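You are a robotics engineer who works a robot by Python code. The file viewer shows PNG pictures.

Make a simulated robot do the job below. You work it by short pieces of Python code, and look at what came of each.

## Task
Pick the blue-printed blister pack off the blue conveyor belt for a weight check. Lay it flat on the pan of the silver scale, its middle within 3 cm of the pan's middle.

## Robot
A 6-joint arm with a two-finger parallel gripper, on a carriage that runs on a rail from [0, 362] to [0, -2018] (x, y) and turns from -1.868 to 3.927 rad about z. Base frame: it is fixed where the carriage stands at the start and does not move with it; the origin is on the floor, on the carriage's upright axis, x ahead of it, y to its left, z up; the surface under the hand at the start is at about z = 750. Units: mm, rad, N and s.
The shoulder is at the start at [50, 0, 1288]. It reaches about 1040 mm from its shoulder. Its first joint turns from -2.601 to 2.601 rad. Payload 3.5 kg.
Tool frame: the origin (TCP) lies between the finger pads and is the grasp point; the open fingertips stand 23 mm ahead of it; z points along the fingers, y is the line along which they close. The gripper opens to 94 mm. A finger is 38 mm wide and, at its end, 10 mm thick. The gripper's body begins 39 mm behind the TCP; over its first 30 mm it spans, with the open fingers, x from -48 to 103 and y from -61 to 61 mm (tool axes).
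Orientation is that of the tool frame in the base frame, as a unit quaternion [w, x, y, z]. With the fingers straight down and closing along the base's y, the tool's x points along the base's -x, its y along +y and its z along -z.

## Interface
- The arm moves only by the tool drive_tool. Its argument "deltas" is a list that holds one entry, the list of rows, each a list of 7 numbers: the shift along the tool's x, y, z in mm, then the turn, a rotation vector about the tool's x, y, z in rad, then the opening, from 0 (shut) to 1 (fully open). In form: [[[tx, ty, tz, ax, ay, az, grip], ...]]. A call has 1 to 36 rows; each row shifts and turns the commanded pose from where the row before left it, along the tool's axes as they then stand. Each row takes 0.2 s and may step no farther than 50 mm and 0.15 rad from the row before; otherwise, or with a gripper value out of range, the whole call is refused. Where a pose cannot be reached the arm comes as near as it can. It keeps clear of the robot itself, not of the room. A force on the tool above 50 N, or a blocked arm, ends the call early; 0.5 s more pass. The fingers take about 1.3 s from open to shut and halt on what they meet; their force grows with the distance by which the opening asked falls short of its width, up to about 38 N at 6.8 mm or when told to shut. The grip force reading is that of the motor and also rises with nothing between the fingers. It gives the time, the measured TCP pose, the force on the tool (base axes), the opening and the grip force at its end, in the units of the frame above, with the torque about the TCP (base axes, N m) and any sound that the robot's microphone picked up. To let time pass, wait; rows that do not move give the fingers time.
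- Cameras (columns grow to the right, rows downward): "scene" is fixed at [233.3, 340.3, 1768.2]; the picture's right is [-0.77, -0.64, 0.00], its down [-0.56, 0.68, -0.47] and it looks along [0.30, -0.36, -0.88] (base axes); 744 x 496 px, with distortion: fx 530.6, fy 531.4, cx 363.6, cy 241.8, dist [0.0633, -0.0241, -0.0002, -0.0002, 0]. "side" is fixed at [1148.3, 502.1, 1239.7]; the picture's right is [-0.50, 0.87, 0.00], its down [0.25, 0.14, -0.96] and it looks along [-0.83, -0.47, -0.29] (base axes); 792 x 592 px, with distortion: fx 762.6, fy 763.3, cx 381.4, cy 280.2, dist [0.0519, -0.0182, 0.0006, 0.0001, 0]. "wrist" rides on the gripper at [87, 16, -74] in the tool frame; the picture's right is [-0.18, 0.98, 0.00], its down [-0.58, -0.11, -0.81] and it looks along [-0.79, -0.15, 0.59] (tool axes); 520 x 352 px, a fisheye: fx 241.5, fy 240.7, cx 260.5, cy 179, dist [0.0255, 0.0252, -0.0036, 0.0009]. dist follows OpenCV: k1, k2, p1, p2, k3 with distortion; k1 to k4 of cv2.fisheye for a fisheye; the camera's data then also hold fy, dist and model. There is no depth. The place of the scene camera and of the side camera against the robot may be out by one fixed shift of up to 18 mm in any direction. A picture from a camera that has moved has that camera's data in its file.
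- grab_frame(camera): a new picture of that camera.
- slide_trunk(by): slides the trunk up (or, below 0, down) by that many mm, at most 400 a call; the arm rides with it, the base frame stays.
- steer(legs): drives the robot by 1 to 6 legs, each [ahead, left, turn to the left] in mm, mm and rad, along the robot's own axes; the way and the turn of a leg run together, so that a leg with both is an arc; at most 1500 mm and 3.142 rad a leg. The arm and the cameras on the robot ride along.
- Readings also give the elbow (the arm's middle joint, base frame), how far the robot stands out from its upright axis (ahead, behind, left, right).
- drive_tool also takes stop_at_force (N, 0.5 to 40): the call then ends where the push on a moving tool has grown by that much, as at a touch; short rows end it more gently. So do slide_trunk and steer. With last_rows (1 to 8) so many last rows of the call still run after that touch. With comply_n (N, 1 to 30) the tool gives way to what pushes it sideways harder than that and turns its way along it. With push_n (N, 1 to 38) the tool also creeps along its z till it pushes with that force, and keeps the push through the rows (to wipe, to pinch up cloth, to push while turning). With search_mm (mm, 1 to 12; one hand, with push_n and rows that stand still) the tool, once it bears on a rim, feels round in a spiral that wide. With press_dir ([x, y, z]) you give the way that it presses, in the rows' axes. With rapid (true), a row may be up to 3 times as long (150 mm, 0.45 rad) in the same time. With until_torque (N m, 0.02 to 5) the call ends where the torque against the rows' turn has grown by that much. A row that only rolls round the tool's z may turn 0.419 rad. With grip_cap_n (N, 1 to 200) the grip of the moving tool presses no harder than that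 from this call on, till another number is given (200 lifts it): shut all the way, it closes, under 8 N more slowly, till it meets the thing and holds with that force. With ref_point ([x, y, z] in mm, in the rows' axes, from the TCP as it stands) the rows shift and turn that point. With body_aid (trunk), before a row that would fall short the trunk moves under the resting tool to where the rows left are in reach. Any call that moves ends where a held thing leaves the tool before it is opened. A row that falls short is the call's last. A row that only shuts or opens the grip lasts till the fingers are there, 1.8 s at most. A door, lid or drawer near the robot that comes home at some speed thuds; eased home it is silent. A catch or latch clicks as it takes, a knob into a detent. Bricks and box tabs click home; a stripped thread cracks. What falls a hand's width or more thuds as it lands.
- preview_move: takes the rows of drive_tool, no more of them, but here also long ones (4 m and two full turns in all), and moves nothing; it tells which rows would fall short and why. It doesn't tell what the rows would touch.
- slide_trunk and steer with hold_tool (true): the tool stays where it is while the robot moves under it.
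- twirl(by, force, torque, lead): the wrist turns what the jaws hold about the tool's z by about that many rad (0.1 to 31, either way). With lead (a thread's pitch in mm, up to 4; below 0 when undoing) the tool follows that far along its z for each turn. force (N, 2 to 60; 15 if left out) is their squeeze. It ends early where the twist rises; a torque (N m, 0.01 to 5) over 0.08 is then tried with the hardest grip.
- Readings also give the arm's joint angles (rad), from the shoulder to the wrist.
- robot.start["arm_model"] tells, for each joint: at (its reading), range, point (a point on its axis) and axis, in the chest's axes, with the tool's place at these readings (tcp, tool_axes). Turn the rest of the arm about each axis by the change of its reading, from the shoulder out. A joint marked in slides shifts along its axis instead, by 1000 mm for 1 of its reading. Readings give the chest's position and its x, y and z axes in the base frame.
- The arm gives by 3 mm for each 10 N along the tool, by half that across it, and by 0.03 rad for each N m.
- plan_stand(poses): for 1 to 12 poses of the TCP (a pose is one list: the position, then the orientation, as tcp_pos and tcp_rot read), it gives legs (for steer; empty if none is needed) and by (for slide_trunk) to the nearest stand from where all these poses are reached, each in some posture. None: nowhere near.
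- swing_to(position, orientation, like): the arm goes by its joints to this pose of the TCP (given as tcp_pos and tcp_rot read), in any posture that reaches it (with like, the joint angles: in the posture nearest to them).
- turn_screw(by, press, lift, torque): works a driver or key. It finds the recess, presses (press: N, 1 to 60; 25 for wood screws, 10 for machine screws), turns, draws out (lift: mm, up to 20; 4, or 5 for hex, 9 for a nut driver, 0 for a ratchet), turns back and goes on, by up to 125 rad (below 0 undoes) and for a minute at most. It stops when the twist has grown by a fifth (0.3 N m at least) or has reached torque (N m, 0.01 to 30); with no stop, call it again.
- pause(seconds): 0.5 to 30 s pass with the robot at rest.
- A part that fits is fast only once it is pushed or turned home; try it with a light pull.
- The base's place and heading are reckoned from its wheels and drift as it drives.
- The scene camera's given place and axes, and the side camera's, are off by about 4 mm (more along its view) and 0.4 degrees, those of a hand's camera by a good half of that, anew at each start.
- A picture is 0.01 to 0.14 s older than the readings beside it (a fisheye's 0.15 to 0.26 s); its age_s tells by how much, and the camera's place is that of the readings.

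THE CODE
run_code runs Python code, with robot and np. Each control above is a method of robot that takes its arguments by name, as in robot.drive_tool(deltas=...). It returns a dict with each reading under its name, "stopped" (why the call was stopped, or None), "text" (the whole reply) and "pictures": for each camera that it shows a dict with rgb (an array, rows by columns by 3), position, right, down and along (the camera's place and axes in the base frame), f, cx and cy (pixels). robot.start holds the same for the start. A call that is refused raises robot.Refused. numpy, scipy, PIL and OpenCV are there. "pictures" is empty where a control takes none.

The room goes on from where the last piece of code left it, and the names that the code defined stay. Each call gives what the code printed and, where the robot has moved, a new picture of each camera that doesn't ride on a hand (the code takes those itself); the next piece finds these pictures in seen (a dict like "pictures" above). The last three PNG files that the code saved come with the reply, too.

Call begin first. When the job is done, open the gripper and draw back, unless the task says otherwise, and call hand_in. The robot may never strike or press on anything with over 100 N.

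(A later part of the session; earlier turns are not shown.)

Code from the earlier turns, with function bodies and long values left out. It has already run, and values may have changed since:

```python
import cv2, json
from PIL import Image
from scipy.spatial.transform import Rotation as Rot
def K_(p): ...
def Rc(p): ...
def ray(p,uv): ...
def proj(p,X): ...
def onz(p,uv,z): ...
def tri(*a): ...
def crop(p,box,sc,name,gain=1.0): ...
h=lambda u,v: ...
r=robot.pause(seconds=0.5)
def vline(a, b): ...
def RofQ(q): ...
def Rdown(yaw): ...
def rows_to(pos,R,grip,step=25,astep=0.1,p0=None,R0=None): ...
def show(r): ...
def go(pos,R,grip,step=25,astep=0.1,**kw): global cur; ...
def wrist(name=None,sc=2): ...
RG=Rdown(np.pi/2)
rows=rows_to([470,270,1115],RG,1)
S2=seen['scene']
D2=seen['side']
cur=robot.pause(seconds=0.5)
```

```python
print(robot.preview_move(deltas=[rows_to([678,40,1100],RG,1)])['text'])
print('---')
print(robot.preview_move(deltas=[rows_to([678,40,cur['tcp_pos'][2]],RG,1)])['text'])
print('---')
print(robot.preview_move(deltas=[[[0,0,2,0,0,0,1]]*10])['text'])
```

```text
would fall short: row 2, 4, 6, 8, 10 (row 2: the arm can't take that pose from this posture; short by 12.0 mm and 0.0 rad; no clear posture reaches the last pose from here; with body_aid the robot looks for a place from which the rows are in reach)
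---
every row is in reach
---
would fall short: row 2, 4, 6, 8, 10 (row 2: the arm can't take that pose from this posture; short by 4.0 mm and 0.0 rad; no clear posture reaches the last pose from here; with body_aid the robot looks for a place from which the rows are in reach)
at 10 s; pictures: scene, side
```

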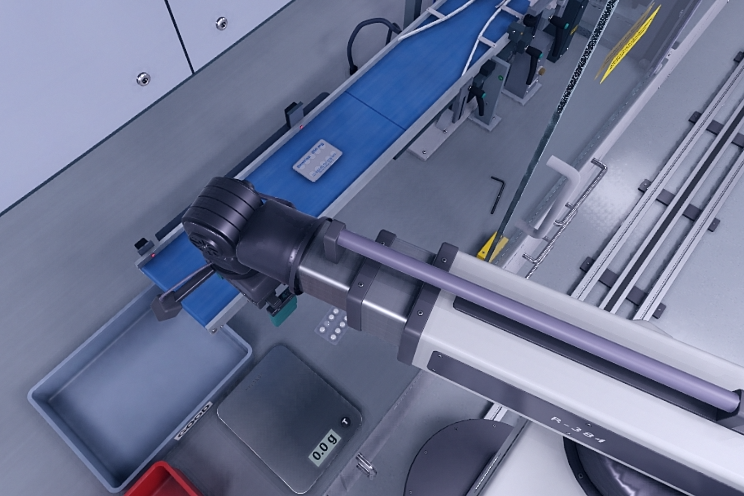

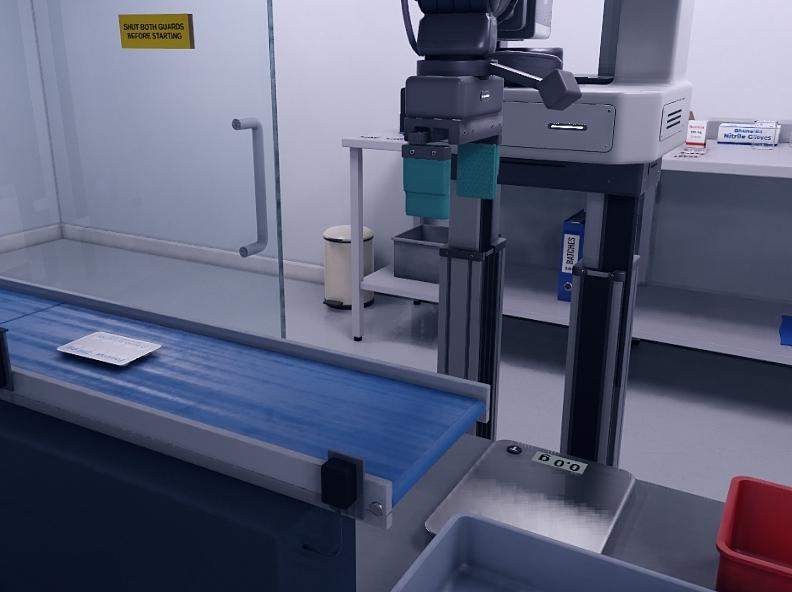

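```python
def goxy(x,y,R,grip,step=25,**kw):
    return go([x,y,cur['tcp_pos'][2]],R,grip,step,**kw)
def trunk(by,**kw):
    global cur
    cur=robot.slide_trunk(by=float(by),**kw);show(cur);return cur
def rest(t=0.5):
    global cur
    cur=robot.pause(seconds=t);show(cur);return cur
goxy(678,10,RG,1);rest()
W2=wrist('w2.png')
trunk(-60);rest()
W3=wrist('w3.png')
```

```text
{'stopped': None, 'clock': 12.7, 'tcp_pos': [678.5, 10.5, 1114.6], 'tcp_rot': [0.001, 0.705, 0.709, 0.001], 'ft_force': [-0.1, 0.5, -0.5], 'moment': [-0.04, 0.02, 0.01], 'width': 94.0, 'finger_force': 0.1, 'joint angles': [0.141, 0.0, 0.117, 0.117, 0.002, -1.567, 1.422], 'robot x, y, heading': [1.9, 102.1, -0.005]}
{'stopped': None, 'clock': 13.2, 'tcp_pos': [678.5, 10.6, 1114.5], 'tcp_rot': [0.001, 0.705, 0.709, 0.001], 'ft_force': [-0.6, 0.7, -0.4], 'mean force': [0.04, 0.25, 0.25], 'moment': [-0.02, 0.01, 0.03], 'width': 94.0, 'finger_force': 0.0, 'joint angles': [0.14, 0.0, 0.117, 0.117, 0.0, -1.567, 1.424], 'robot x, y, heading': [1.9, 102.0, -0.005]}
{'stopped': None, 'clock': 14.2, 'tcp_pos': [677.7, 9.3, 1054.9], 'tcp_rot': [0.001, 0.705, 0.709, 0.001], 'ft_force': [0.3, 0.0, -0.7], 'moment': [0.01, -0.01, -0.05], 'width': 94.0, 'finger_force': 0.0, 'joint angles': [0.14, 0.0, 0.117, 0.117, 0.0, -1.567, 1.424], 'robot x, y, heading': [1.9, 102.0, -0.005]}
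{'stopped': None, 'clock': 14.7, 'tcp_pos': [677.0, 9.0, 1056.0], 'tcp_rot': [0.001, 0.705, 0.709, 0.001], 'ft_force': [0.8, 0.4, -0.3], 'mean force': [0.0, -0.44, -0.06], 'moment': [-0.01, -0.01, -0.02], 'width': 94.0, 'finger_force': 0.0, 'joint angles': [0.14, 0.0, 0.117, 0.117, 0.0, -1.567, 1.424], 'robot x, y, heading': [1.9, 102.0, -0.005]}
at 15 s; pictures: scene, side, w2.png, w3.png
```

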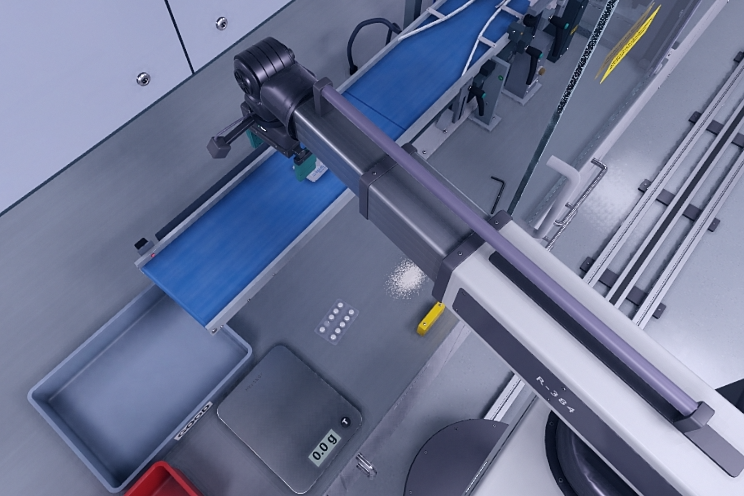

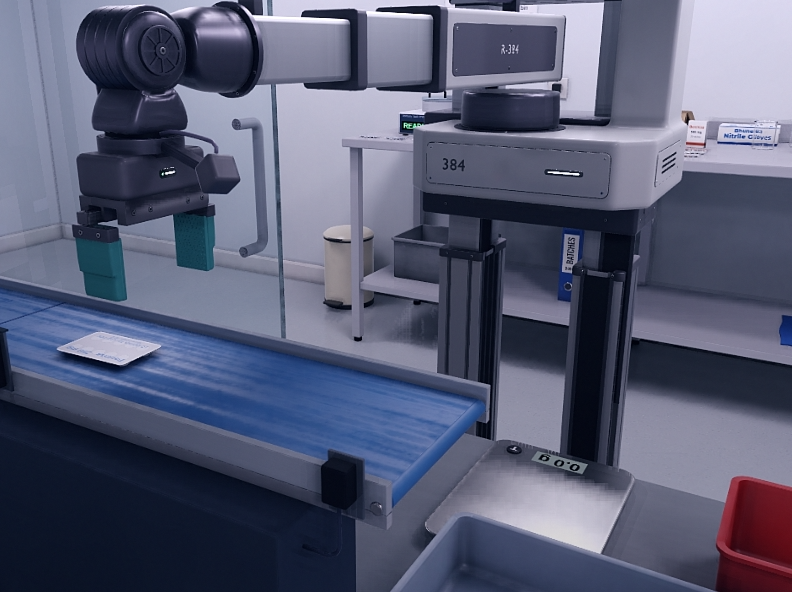

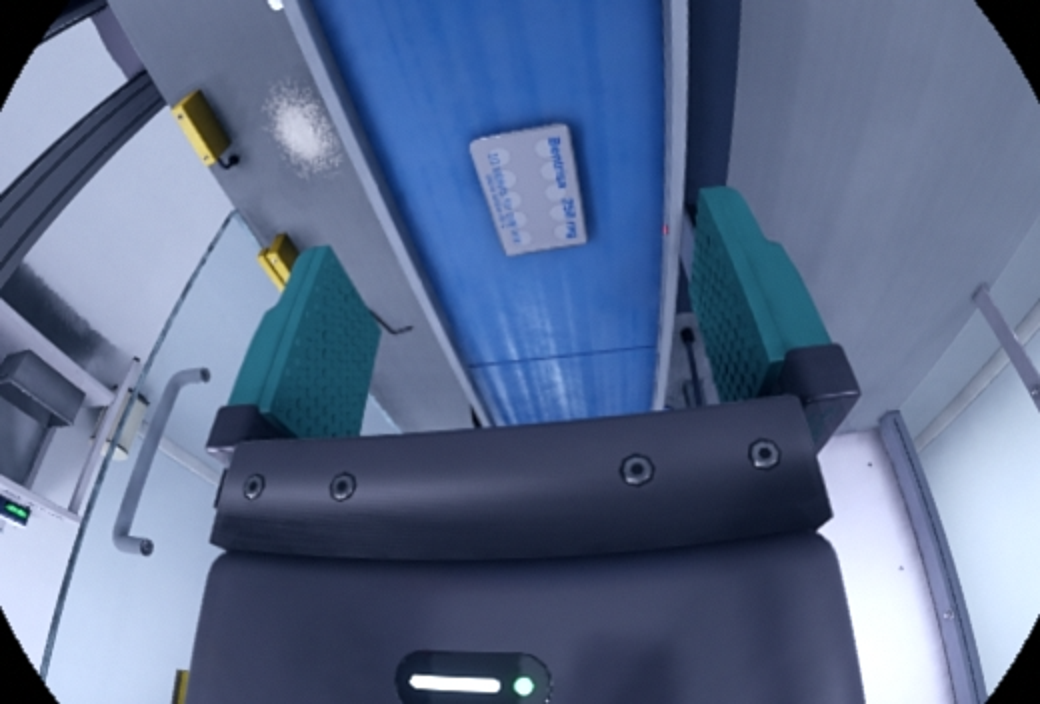

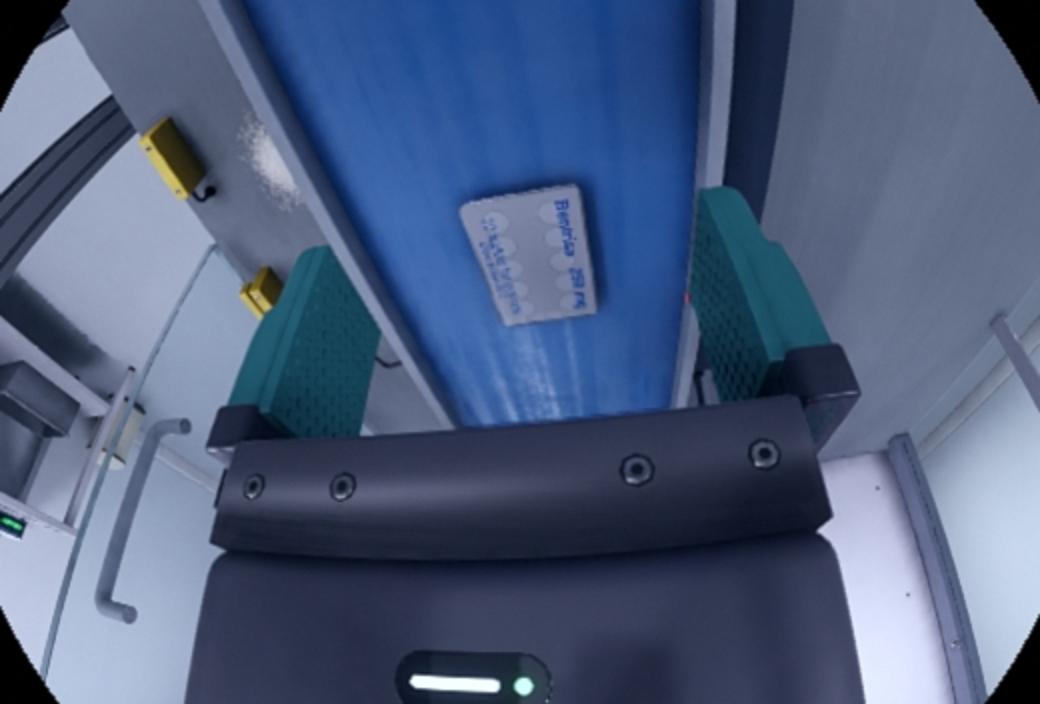

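```python
S3=seen['scene'];D3=seen['side']
goxy(678,-62,RG,1,step=15);rest()
W4=wrist('w4.png')
from scipy.optimize import least_squares
def outline(p,seed):
    im=p['rgb'].astype(np.float32)
    big=cv2.resize(im,None,fx=4,fy=4,interpolation=cv2.INTER_CUBIC)
    R_=big[...,0]
    u,v=np.round((np.array(seed)+0.5)*4).astype(int)
    hi=np.median(R_[v-12:v+12,u-12:u+12]); thr=(hi+35)/2
    m=(R_>thr).astype(np.uint8)
    m=cv2.morphologyEx(m,cv2.MORPH_CLOSE,np.ones((9,9),np.uint8))
    n,l=cv2.connectedComponents(m);mm=(l==l[v,u]).astype(np.uint8)
    c=max(cv2.findContours(mm,cv2.RETR_EXTERNAL,cv2.CHAIN_APPROX_NONE)[0],key=len).reshape(-1,2)
    return (c+0.5)/4-0.5
def sd(P,q):
    cx,cy,a,w,l,rr=q;d=P[:,:2]-[cx,cy];c,s_=np.cos(a),np.sin(a)
    e=np.abs(np.c_[d[:,0]*c+d[:,1]*s_,-d[:,0]*s_+d[:,1]*c])-[w/2-rr,l/2-rr]
    return np.linalg.norm(np.maximum(e,0),axis=1)+np.minimum(e.max(1),0)-rr
obs=[(p,outline(p,proj(p,[682,-65,962]))[::4]) for p in (W2,W3,W4)]
def res(q): return np.concatenate([sd(onz(p,c,q[6]),q[:6]) for p,c in obs])
f=least_squares(res,[682,-65,0,55,88,4,965],loss='soft_l1',f_scale=0.5);print(f.x.round(3),np.std(f.fun))
for p,c in obs:
    for z in (f.x[6],):
        g=least_squares(lambda q:sd(onz(p,c,z),q),f.x[:6],loss='soft_l1',f_scale=0.5);print(z,g.x.round(3),np.std(g.fun))
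```

```text
{'stopped': None, 'clock': 16.1, 'tcp_pos': [678.9, -61.5, 1056.2], 'tcp_rot': [-0.001, 0.71, 0.705, -0.001], 'ft_force': [-0.6, 0.1, -0.3], 'moment': [0.04, -0.02, -0.01], 'width': 94.0, 'finger_force': 0.1, 'joint angles': [0.248, 0.0, 0.124, 0.124, -0.003, -1.573, 1.325], 'robot x, y, heading': [1.9, 102.0, -0.005]}
{'stopped': None, 'clock': 16.6, 'tcp_pos': [677.6, -59.9, 1056.0], 'tcp_rot': [0.0, 0.71, 0.705, -0.002], 'ft_force': [-0.5, -0.5, 0.0], 'mean force': [0.44, -0.44, 0.07], 'moment': [0.01, -0.04, 0.01], 'width': 94.0, 'finger_force': 0.1, 'joint angles': [0.246, 0.0, 0.124, 0.124, -0.003, -1.573, 1.326], 'robot x, y, heading': [1.9, 102.0, -0.005]}
[ 6.73745e+02 -1.10340e+02  1.70000e-02  5.14380e+01  1.87847e+02
  3.50900e+00  9.59227e+02] 6.956743290708736
959.2274451089796 [ 6.74560e+02 -9.86210e+01  3.10000e-02  5.15600e+01  1.64585e+02
  3.85300e+00] 6.201383291511153
959.2274451089796 [ 6.72208e+02 -1.09940e+02  5.00000e-03  5.10750e+01  1.88251e+02
  3.13200e+00] 8.126972318702219
959.2274451089796 [ 6.74596e+02 -1.01420e+02  2.80000e-02  5.20770e+01  1.69074e+02
  4.39100e+00] 6.100272364089465
at 17 s; pictures: scene, side, w4.png
```

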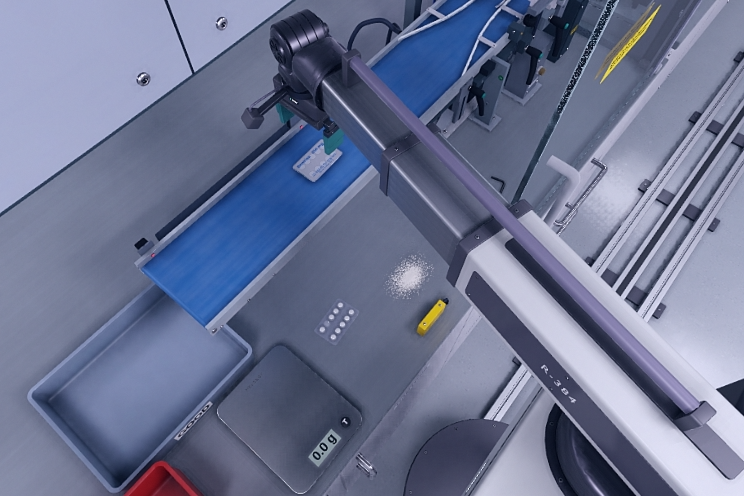

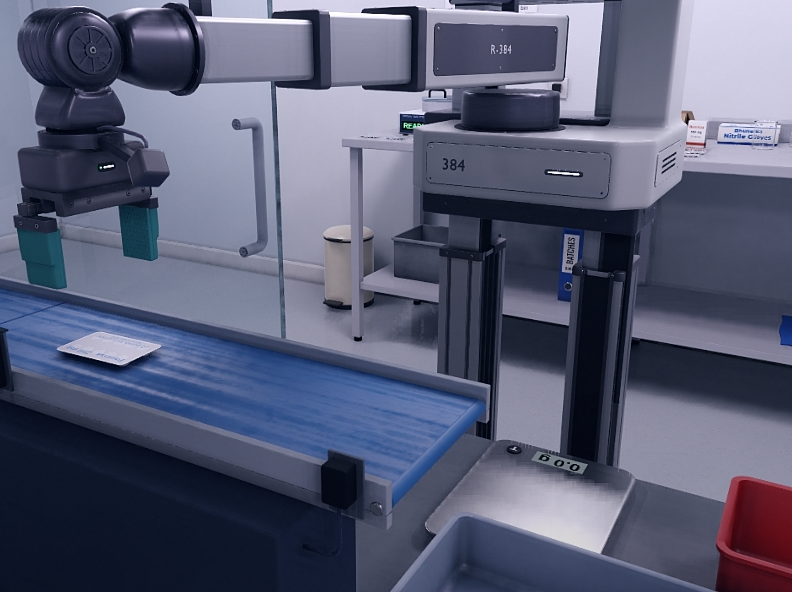

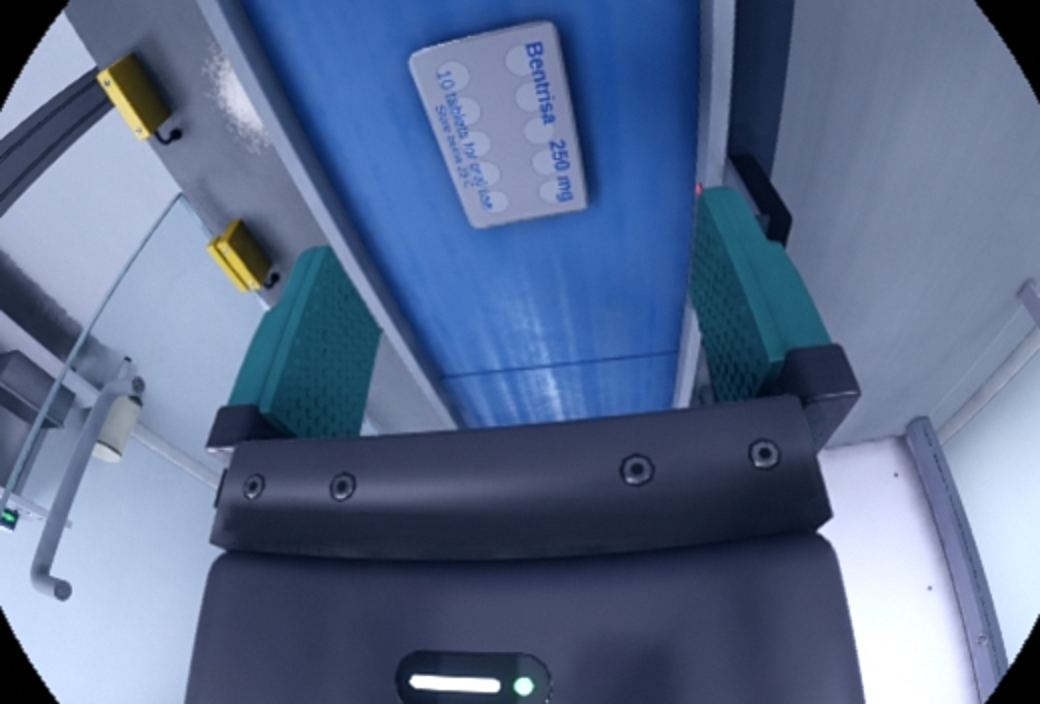

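```python
def outline(p,seed,thr=95):
    im=p['rgb'].astype(np.float32)
    big=cv2.resize(im,None,fx=4,fy=4,interpolation=cv2.INTER_CUBIC)
    u,v=np.round((np.array(seed)+0.5)*4).astype(int)
    m=((big[...,0]>thr)&(big[...,0]/(big[...,2]+1)>0.58)).astype(np.uint8)
    n,l=cv2.connectedComponents(m);mm=(l==l[v,u]).astype(np.uint8)
    c=max(cv2.findContours(mm,cv2.RETR_EXTERNAL,cv2.CHAIN_APPROX_NONE)[0],key=len).reshape(-1,2)
    return (c+0.5)/4-0.5
obs=[(p,outline(p,proj(p,[676,-62,960]))[::4]) for p in (W2,W3,W4)]
f=least_squares(res,[676,-62,0,55,88,4,960],loss='soft_l1',f_scale=0.5);print(f.x.round(3).tolist(),np.std(f.fun))
tiles=[]
for p,c in obs:
    z=f.x[6]
    g=least_squares(lambda q:sd(onz(p,c,z),q),f.x[:6],loss='soft_l1',f_scale=0.5);print(g.x.round(3).tolist(),np.std(g.fun))
    im=cv2.resize(p['rgb'],None,fx=4,fy=4,interpolation=cv2.INTER_CUBIC)
    for u,v in (c+0.5)*4: cv2.circle(im,(int(u),int(v)),1,(255,0,0),-1)
    u,v=((c.mean(0))*4).astype(int);v=max(v,240)
    tiles.append(im[v-240:v+240,u-220:u+220])
Image.fromarray(np.hstack(tiles)).save('a.png')
```

```text
[672.804, -60.352, 0.031, 52.544, 84.124, 3.677, 955.805] 0.661525547512311
[673.042, -60.304, 0.032, 52.208, 84.105, 3.898] 0.24896698287707522
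[671.748, -60.229, 0.029, 51.284, 82.995, 2.994] 0.41152268483484744
[672.989, -60.441, 0.031, 52.946, 84.884, 4.41] 0.24807152086975987
at 17 s; pictures: a.png
```

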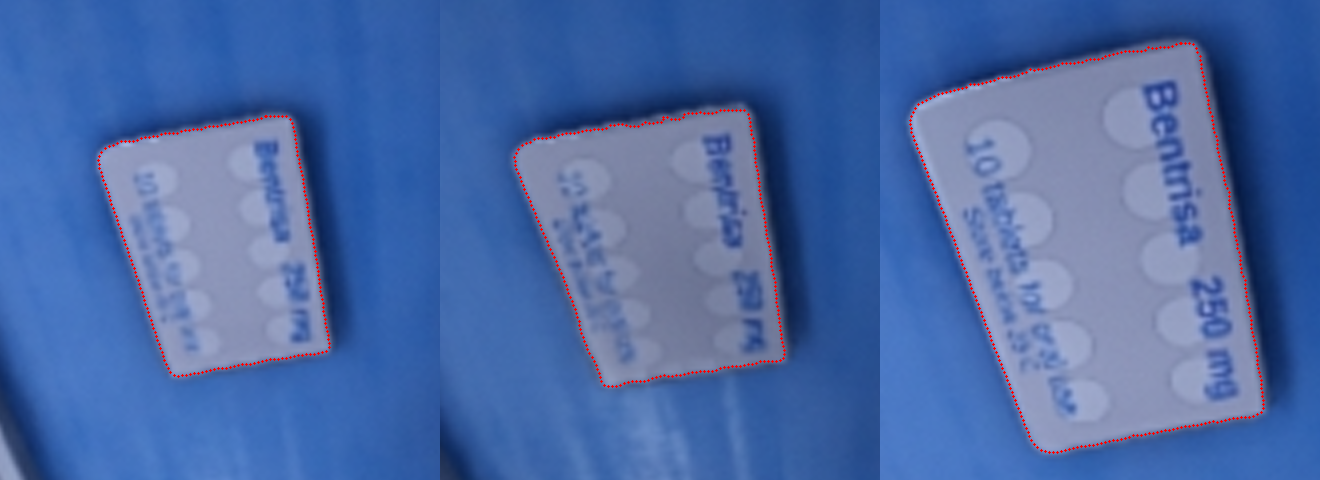

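```python
RP=Rdown(np.pi/2+0.031)
goxy(673,-60.3,RP,1,step=5);rest()
trunk(994-cur['tcp_pos'][2],stop_at_force=5);rest()
W5=wrist('w5.png')
c=outline(W5,proj(W5,[673,-60,956]))[::4]
obs=[obs[0],obs[2],(W5,c)]
f=least_squares(res,f.x,loss='soft_l1',f_scale=0.5);print(f.x.round(3).tolist(),np.std(f.fun))
g=least_squares(lambda q:sd(onz(W5,c,f.x[6]),q),f.x[:6],loss='soft_l1',f_scale=0.5);print(g.x.round(3).tolist(),np.std(g.fun))
T=np.array(cur['tcp_pos']);Rt=RofQ(cur['tcp_rot'])
print([ (proj(W5,T+Rt.apply([x,y,23]))*2+0.5).round().tolist() for y in(-47,47) for x in (19,-19)])
D5=robot.grab_frame(camera='side')['pictures']['side'];crop(D5,(0,240,220,400),5,'b.png',1.3)
```

```text
{'stopped': None, 'clock': 17.2, 'tcp_pos': [675.4, -61.7, 1055.3], 'tcp_rot': [0.001, 0.696, 0.718, 0.003], 'ft_force': [0.3, 0.1, 0.0], 'moment': [0.01, 0.02, 0.0], 'width': 94.0, 'finger_force': 0.1, 'joint angles': [0.253, 0.0, 0.122, 0.122, 0.003, -1.567, 1.285], 'robot x, y, heading': [1.9, 102.0, -0.005]}
{'stopped': None, 'clock': 17.7, 'tcp_pos': [675.3, -61.7, 1055.4], 'tcp_rot': [0.0, 0.696, 0.718, 0.002], 'ft_force': [0.2, 0.3, -0.3], 'mean force': [-0.09, 0.33, 0.08], 'moment': [-0.01, 0.0, 0.0], 'width': 94.0, 'finger_force': 0.0, 'joint angles': [0.253, 0.0, 0.122, 0.122, 0.003, -1.567, 1.285], 'robot x, y, heading': [1.9, 102.0, -0.005]}
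{'stopped': None, 'clock': 22.1, 'tcp_pos': [672.8, -63.2, 994.8], 'tcp_rot': [0.0, 0.696, 0.718, 0.002], 'ft_force': [0.1, -0.2, -0.2], 'moment': [0.0, 0.01, 0.03], 'width': 94.0, 'finger_force': 0.2, 'joint angles': [0.253, 0.0, 0.122, 0.122, 0.003, -1.567, 1.285], 'robot x, y, heading': [1.9, 102.0, -0.005]}
{'stopped': None, 'clock': 22.6, 'tcp_pos': [672.8, -63.2, 995.0], 'tcp_rot': [0.0, 0.696, 0.718, 0.002], 'ft_force': [-0.2, -0.2, 0.1], 'mean force': [-0.03, -0.06, 0.08], 'moment': [0.03, 0.01, -0.01], 'width': 94.0, 'finger_force': 0.1, 'joint angles': [0.253, 0.0, 0.122, 0.122, 0.003, -1.567, 1.285], 'robot x, y, heading': [1.9, 102.0, -0.005]}
[682.139, -25.801, -3.828, 51.259, 81.359, -0.384, 1069.035] 6.476796202952754
[745.613, 86.519, -3.337, 88.388, 155.731, -65.785] 0.9408987308168407
[[331.0, 247.0], [384.0, 333.0], [690.0, 192.0], [682.0, 297.0]]
at 23 s; pictures: scene, side, w5.png, b.png
```

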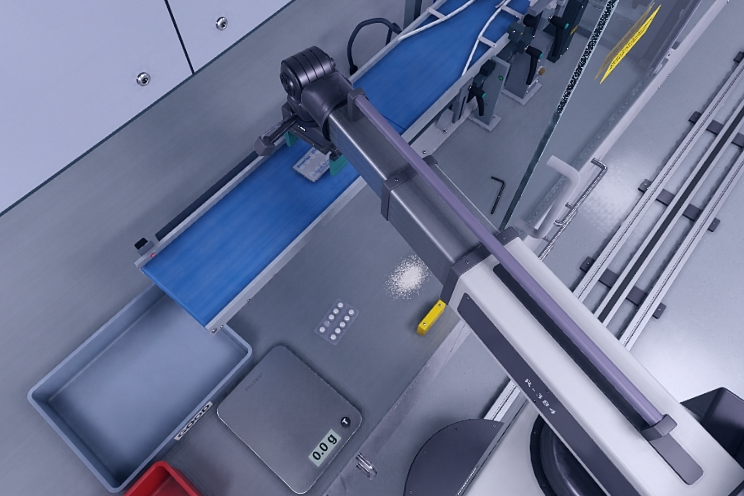

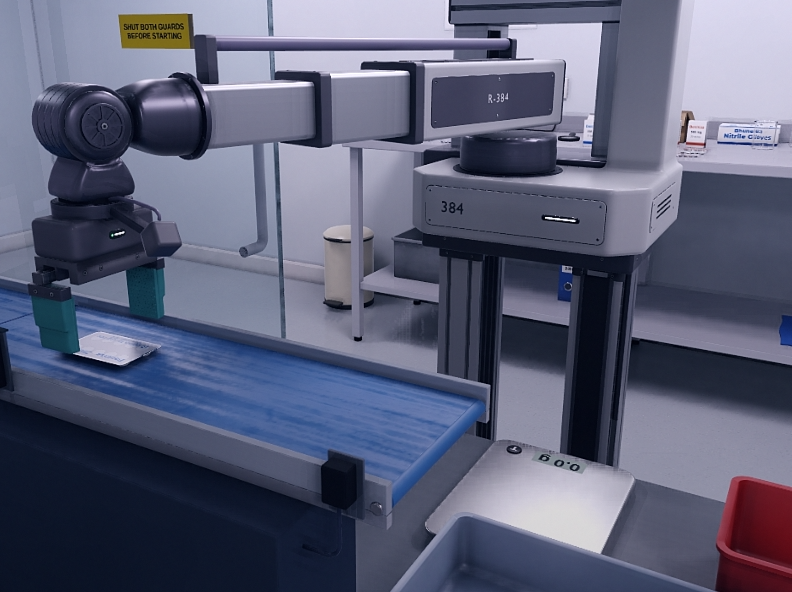

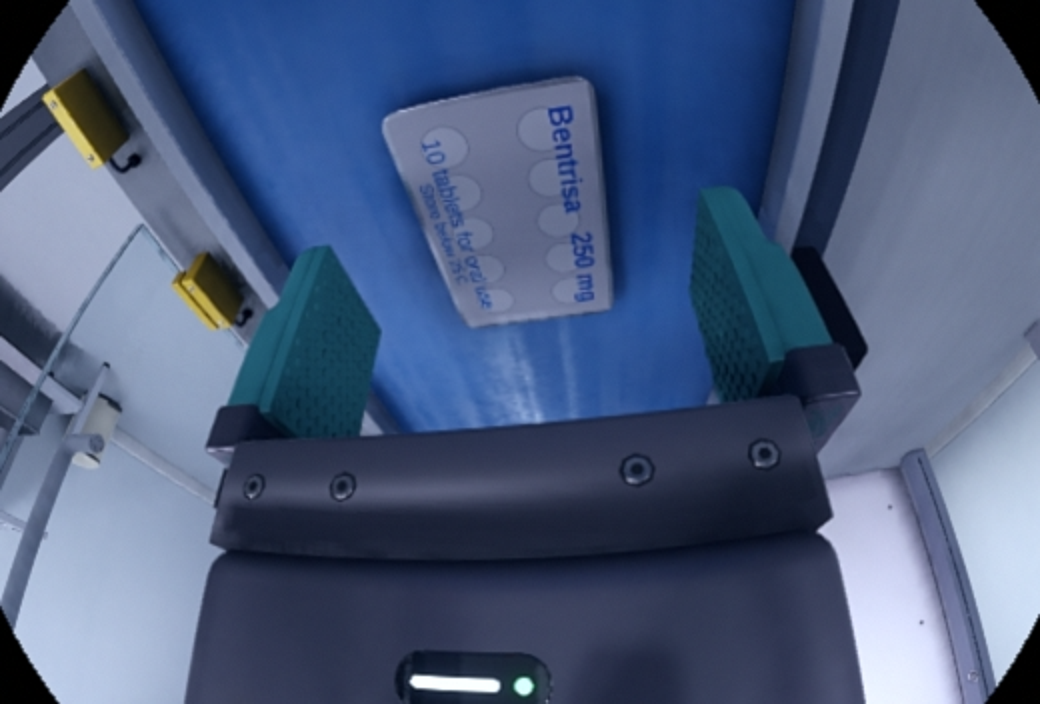

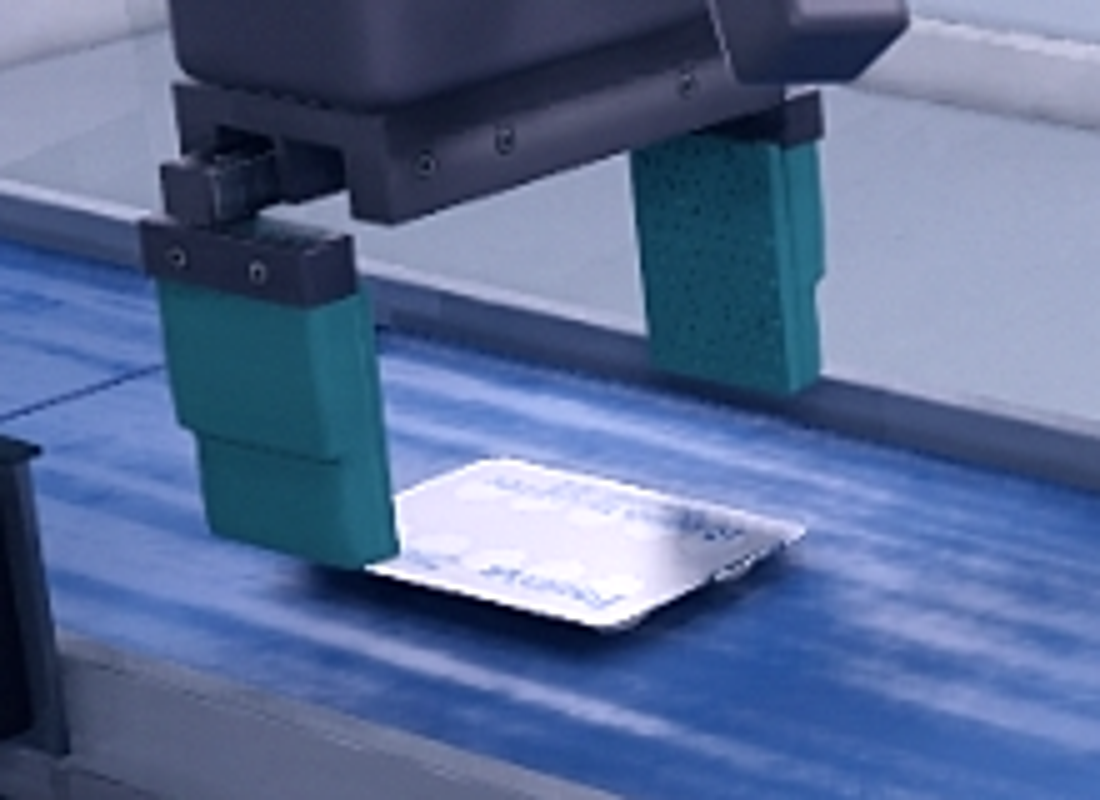

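```python
for z in (954,956,958):
    P=onz(W5,[h(380,116),h(591,73),h(613,309),h(469,328)],z)
    print(z,P.mean(0).round(1),Rt.inv().apply(P-T).round(1).tolist())
for a,b in [((380,116),(407,52)),((591,73),(553,18)),((613,309),(589,209)),((469,328),(474,230))]:
    print(tri((W5,h(*a)),(W4,h(*b))))
```

```text
954 [673.5 -61.8 954. ] [[44.3, -26.2, 41.0], [44.7, 27.2, 41.2], [-41.6, 27.3, 41.0], [-42.3, -25.9, 40.8]]
956 [673.8 -60.3 956. ] [[45.1, -25.4, 39.1], [45.5, 27.1, 39.2], [-39.4, 27.2, 39.0], [-40.0, -25.1, 38.8]]
958 [674.  -58.7 958. ] [[45.9, -24.6, 37.1], [46.3, 26.9, 37.2], [-37.1, 27.0, 37.0], [-37.7, -24.3, 36.8]]
(array([648.2, -16.3, 962.1]), [0.2, 0.2])
(array([698.6, -16.8, 955.8]), [0.1, 0.1])
(array([ 701.6, -104. ,  953.8]), [0.1, 0.1])
(array([ 648.2, -106.3,  953.9]), [0.1, 0.1])
at 23 s; pictures: none, as the robot has not moved
```

```python
cur=robot.drive_tool(deltas=[[[2,0.5,0,0,0,0,1],[0,0,0,0,0,0,1]]]);show(cur)
trunk(-14,stop_at_force=3)
for i in range(7):
    trunk(-2,stop_at_force=2.5)
    if cur['stopped'] or cur['ft_force'][2]>2: break
print(cur['text'])
rest()
W6=wrist('w6.png')
D6=robot.grab_frame(camera='side')['pictures']['side'];crop(D6,(0,240,220,400),5,'b.png',1.3)
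```

```text
{'stopped': None, 'clock': 23.1, 'tcp_pos': [674.0, -60.1, 994.6], 'tcp_rot': [0.0, 0.696, 0.718, 0.002], 'ft_force': [0.7, 0.4, -1.0], 'moment': [0.0, 0.01, -0.01], 'width': 94.0, 'finger_force': 0.0, 'joint angles': [0.25, 0.0, 0.122, 0.122, 0.002, -1.567, 1.29], 'robot x, y, heading': [1.9, 102.1, -0.005]}
{'stopped': None, 'clock': 24.5, 'tcp_pos': [674.1, -60.2, 980.4], 'tcp_rot': [0.0, 0.696, 0.718, 0.002], 'ft_force': [0.2, 0.5, 0.9], 'moment': [0.0, 0.0, 0.01], 'width': 94.0, 'finger_force': 0.2, 'joint angles': [0.25, 0.0, 0.122, 0.122, 0.003, -1.567, 1.288], 'robot x, y, heading': [1.9, 102.0, -0.005]}
{'stopped': None, 'clock': 25.3, 'tcp_pos': [674.1, -60.9, 977.7], 'tcp_rot': [0.0, 0.696, 0.718, 0.002], 'ft_force': [0.2, 0.2, 0.5], 'moment': [0.0, 0.02, -0.03], 'width': 94.0, 'finger_force': 0.0, 'joint angles': [0.25, 0.0, 0.122, 0.122, 0.003, -1.567, 1.288], 'robot x, y, heading': [1.9, 102.0, -0.005]}
{'stopped': None, 'clock': 26.1, 'tcp_pos': [673.7, -60.4, 976.9], 'tcp_rot': [0.0, 0.696, 0.718, 0.002], 'ft_force': [-0.1, -0.4, 1.6], 'moment': [-0.03, 0.0, -0.02], 'width': 94.0, 'finger_force': 0.1, 'joint angles': [0.25, 0.0, 0.122, 0.122, 0.003, -1.567, 1.288], 'robot x, y, heading': [1.9, 102.0, -0.005]}
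{'stopped': None, 'clock': 26.8, 'tcp_pos': [673.4, -60.6, 974.4], 'tcp_rot': [0.0, 0.696, 0.718, 0.002], 'ft_force': [0.1, 0.9, 0.8], 'moment': [0.0, -0.01, -0.03], 'width': 94.0, 'finger_force': 0.0, 'joint angles': [0.25, 0.0, 0.122, 0.122, 0.003, -1.567, 1.288], 'robot x, y, heading': [1.9, 102.0, -0.005]}
{'stopped': None, 'clock': 27.5, 'tcp_pos': [673.8, -60.7, 971.1], 'tcp_rot': [0.0, 0.696, 0.718, 0.002], 'ft_force': [-0.1, 0.4, -0.3], 'moment': [0.02, 0.02, -0.01], 'width': 94.0, 'finger_force': 0.0, 'joint angles': [0.25, 0.0, 0.122, 0.122, 0.003, -1.567, 1.288], 'robot x, y, heading': [1.9, 102.0, -0.005]}
{'stopped': 'the force on the tool changed by as much as was asked; the commanded pose is now the measured one', 'clock': 28.4, 'tcp_pos': [675.4, -61.1, 970.0], 'tcp_rot': [0.0, 0.696, 0.718, 0.0], 'ft_force': [1.1, 0.3, 1.9], 'moment': [-0.07, 0.12, 0.02], 'width': 93.9, 'finger_force': 0.2, 'joint angles': [0.248, 0.0, 0.122, 0.122, 0.0, -1.571, 1.288], 'robot x, y, heading': [1.9, 102.0, -0.005]}
clock: 28.4
tcp_pos: [675.4, -61.1, 970.0]
tcp_rot: [0.0, 0.696, 0.718, 0.0]
ft_force: [1.1, 0.3, 1.9]
moment: [-0.07, 0.12, 0.02]
width: 93.9
finger_force: 0.2
joint angles: [0.248, 0.0, 0.122, 0.122, 0.0, -1.571, 1.288]
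elbow: [576.1, -34.4, 1144.6]
trunk travel left (down, up): [-668.0, 302.0]
robot x, y, heading: [1.9, 102.0, -0.005]
stands out: [736.0, 218.0, 472.0, 2329.0]
chest position: [-0.2, 100.1, 1142.5]
chest axes: [[1.0, -0.0032, 0.0001], [0.0032, 1.0, -0.0001], [-0.0001, 0.0001, 1.0]]
stopped: the force on the tool changed by as much as was asked; the commanded pose is now the measured one
{'stopped': None, 'clock': 28.9, 'tcp_pos': [675.4, -61.1, 970.0], 'tcp_rot': [0.0, 0.696, 0.718, 0.0], 'ft_force': [1.5, -0.2, 3.0], 'mean force': [0.97, 0.32, 2.97], 'moment': [-0.07, 0.11, 0.01], 'width': 93.9, 'finger_force': 0.1, 'joint angles': [0.248, 0.0, 0.122, 0.122, 0.0, -1.571, 1.288], 'robot x, y, heading': [1.9, 102.0, -0.005]}
at 29 s; pictures: scene, side, w6.png, b.png
```

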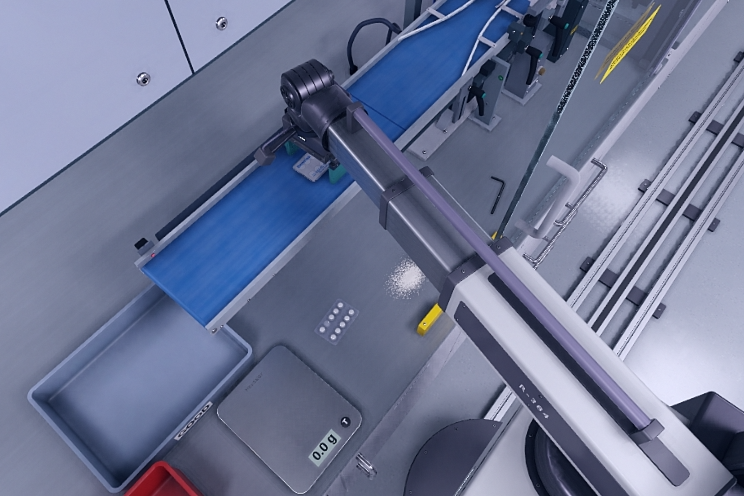

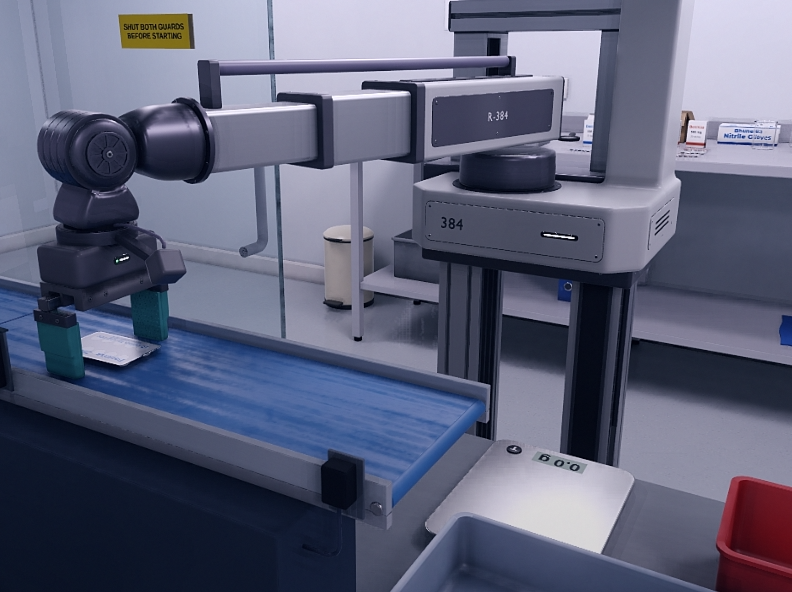

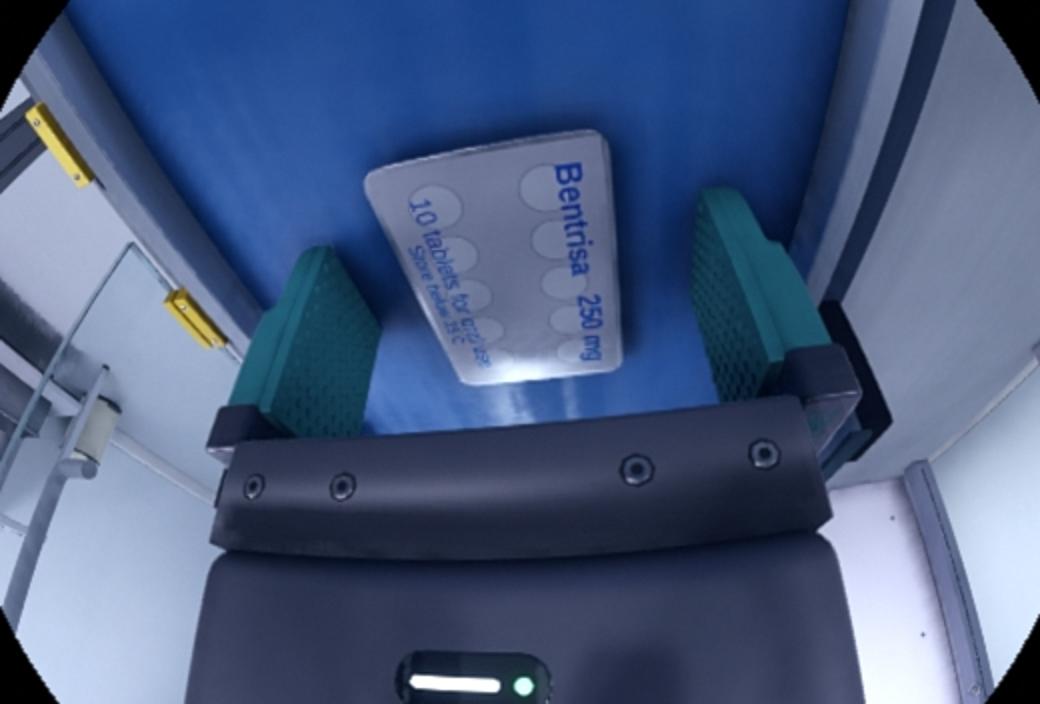

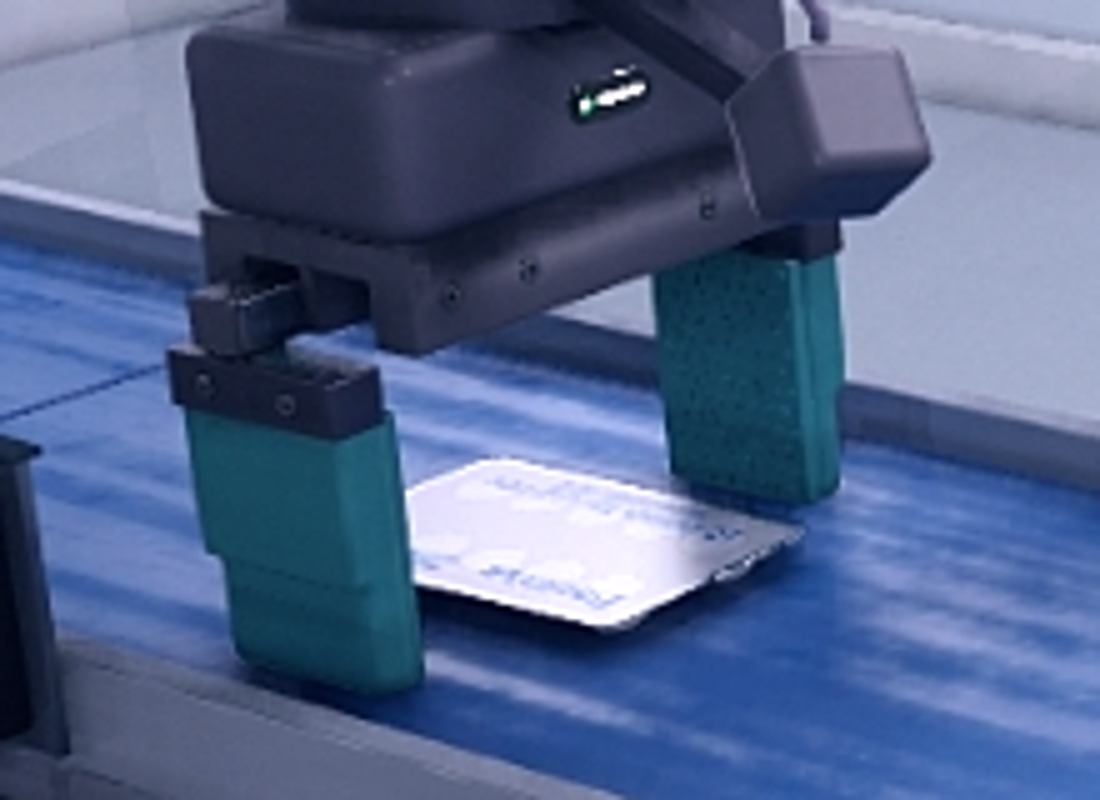

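```python
trunk(2);rest()
cur=robot.drive_tool(deltas=[[[0,0,0,0,0,0,0.68],[0,0,0,0,0,0,0.68]]],grip_cap_n=7);show(cur)
cur=robot.drive_tool(deltas=[[[0,0,0,0,0,0,0.0]]*4],grip_cap_n=7);show(cur)
rest(0.6)
W7=wrist('w7.png')
D7=robot.grab_frame(camera='side')['pictures']['side'];crop(D7,(0,240,220,400),5,'b.png',1.3)
```

```text
{'stopped': None, 'clock': 29.5, 'tcp_pos': [673.8, -60.2, 973.8], 'tcp_rot': [0.0, 0.696, 0.718, 0.001], 'ft_force': [0.5, -0.2, 0.4], 'moment': [0.0, -0.02, 0.0], 'width': 94.0, 'finger_force': 0.0, 'joint angles': [0.25, 0.0, 0.122, 0.122, 0.002, -1.567, 1.288], 'robot x, y, heading': [1.9, 102.0, -0.005]}
{'stopped': None, 'clock': 30.0, 'tcp_pos': [673.9, -60.2, 973.6], 'tcp_rot': [0.0, 0.696, 0.718, 0.001], 'ft_force': [0.3, -0.2, 0.5], 'mean force': [0.01, 0.15, -0.01], 'moment': [0.01, -0.01, 0.05], 'width': 94.0, 'finger_force': 0.0, 'joint angles': [0.25, 0.0, 0.122, 0.122, 0.003, -1.567, 1.288], 'robot x, y, heading': [1.9, 102.0, -0.005]}
{'stopped': None, 'clock': 32.6, 'tcp_pos': [673.9, -60.2, 973.6], 'tcp_rot': [0.0, 0.696, 0.718, 0.001], 'ft_force': [0.6, 1.0, 0.0], 'mean force': [-0.04, 0.06, 0.17], 'moment': [-0.04, -0.01, 0.01], 'width': 64.5, 'finger_force': 0.1, 'joint angles': [0.25, 0.0, 0.122, 0.122, 0.003, -1.567, 1.288], 'robot x, y, heading': [1.9, 102.0, -0.005]}
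{'stopped': None, 'clock': 34.4, 'tcp_pos': [673.8, -60.2, 973.6], 'tcp_rot': [0.0, 0.696, 0.718, 0.001], 'ft_force': [-0.4, 0.5, 0.1], 'mean force': [0.07, 0.16, 0.27], 'moment': [0.0, -0.03, -0.01], 'width': 53.9, 'finger_force': 4.3, 'joint angles': [0.25, 0.0, 0.122, 0.122, 0.002, -1.567, 1.288], 'robot x, y, heading': [1.9, 102.0, -0.005]}
{'stopped': None, 'clock': 35.0, 'tcp_pos': [673.8, -60.2, 973.6], 'tcp_rot': [0.0, 0.696, 0.718, 0.001], 'ft_force': [0.4, -0.3, -0.1], 'mean force': [0.0, -0.26, -0.28], 'moment': [0.02, 0.03, 0.0], 'width': 53.9, 'finger_force': 4.6, 'joint angles': [0.25, 0.0, 0.122, 0.122, 0.002, -1.567, 1.288], 'robot x, y, heading': [1.9, 102.0, -0.005]}
at 35 s; pictures: scene, side, w7.png, b.png
```

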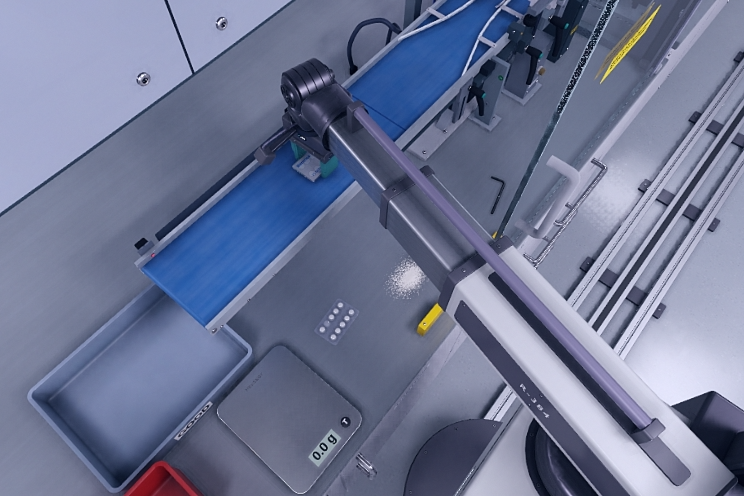

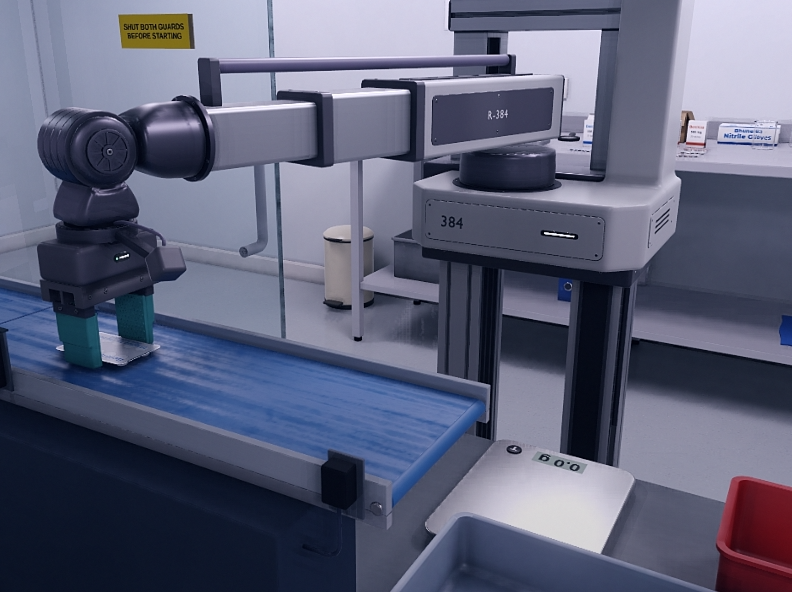

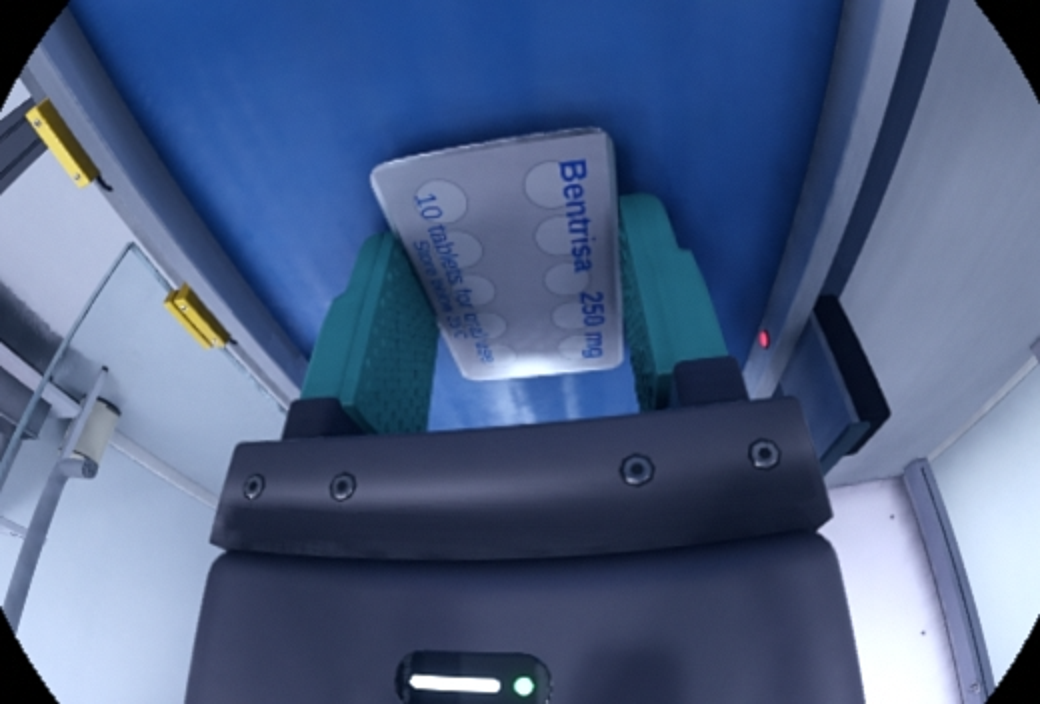

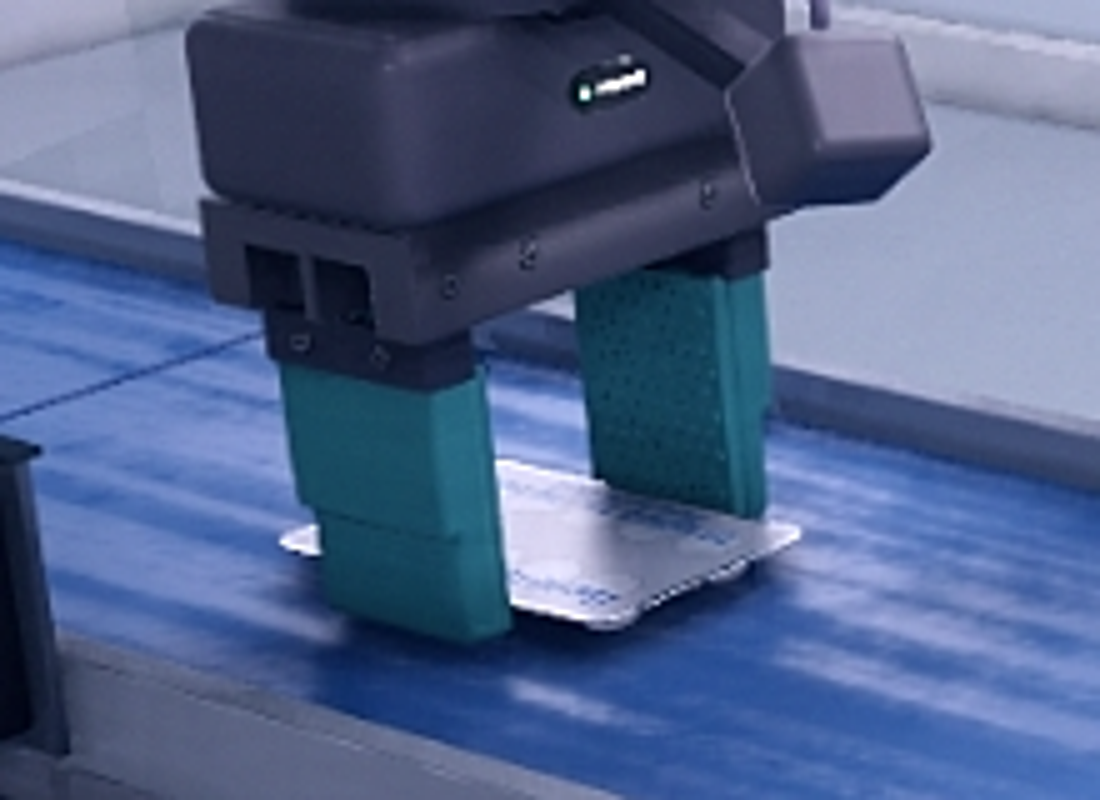

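```python
trunk(12,stop_at_force=10);rest(1.0)
W8=wrist('w8.png')
D8=robot.grab_frame(camera='side')['pictures']['side'];crop(D8,(0,240,220,400),5,'b.png',1.3)
```

```text
{'stopped': None, 'clock': 36.3, 'tcp_pos': [673.0, -59.5, 984.5], 'tcp_rot': [0.0, 0.696, 0.718, 0.001], 'ft_force': [-0.2, -0.1, -0.4], 'moment': [0.03, -0.05, -0.01], 'width': 53.9, 'finger_force': 4.6, 'joint angles': [0.25, 0.0, 0.122, 0.122, 0.003, -1.567, 1.288], 'robot x, y, heading': [1.9, 102.0, -0.005]}
{'stopped': None, 'clock': 37.3, 'tcp_pos': [673.0, -59.5, 984.4], 'tcp_rot': [0.0, 0.696, 0.718, 0.001], 'ft_force': [-0.6, 0.6, -0.4], 'mean force': [-0.3, -0.11, -0.23], 'moment': [-0.01, 0.02, -0.02], 'width': 53.9, 'finger_force': 4.7, 'joint angles': [0.25, 0.0, 0.122, 0.122, 0.003, -1.567, 1.288], 'robot x, y, heading': [1.9, 102.0, -0.005]}
at 37 s; pictures: scene, side, w8.png, b.png
```

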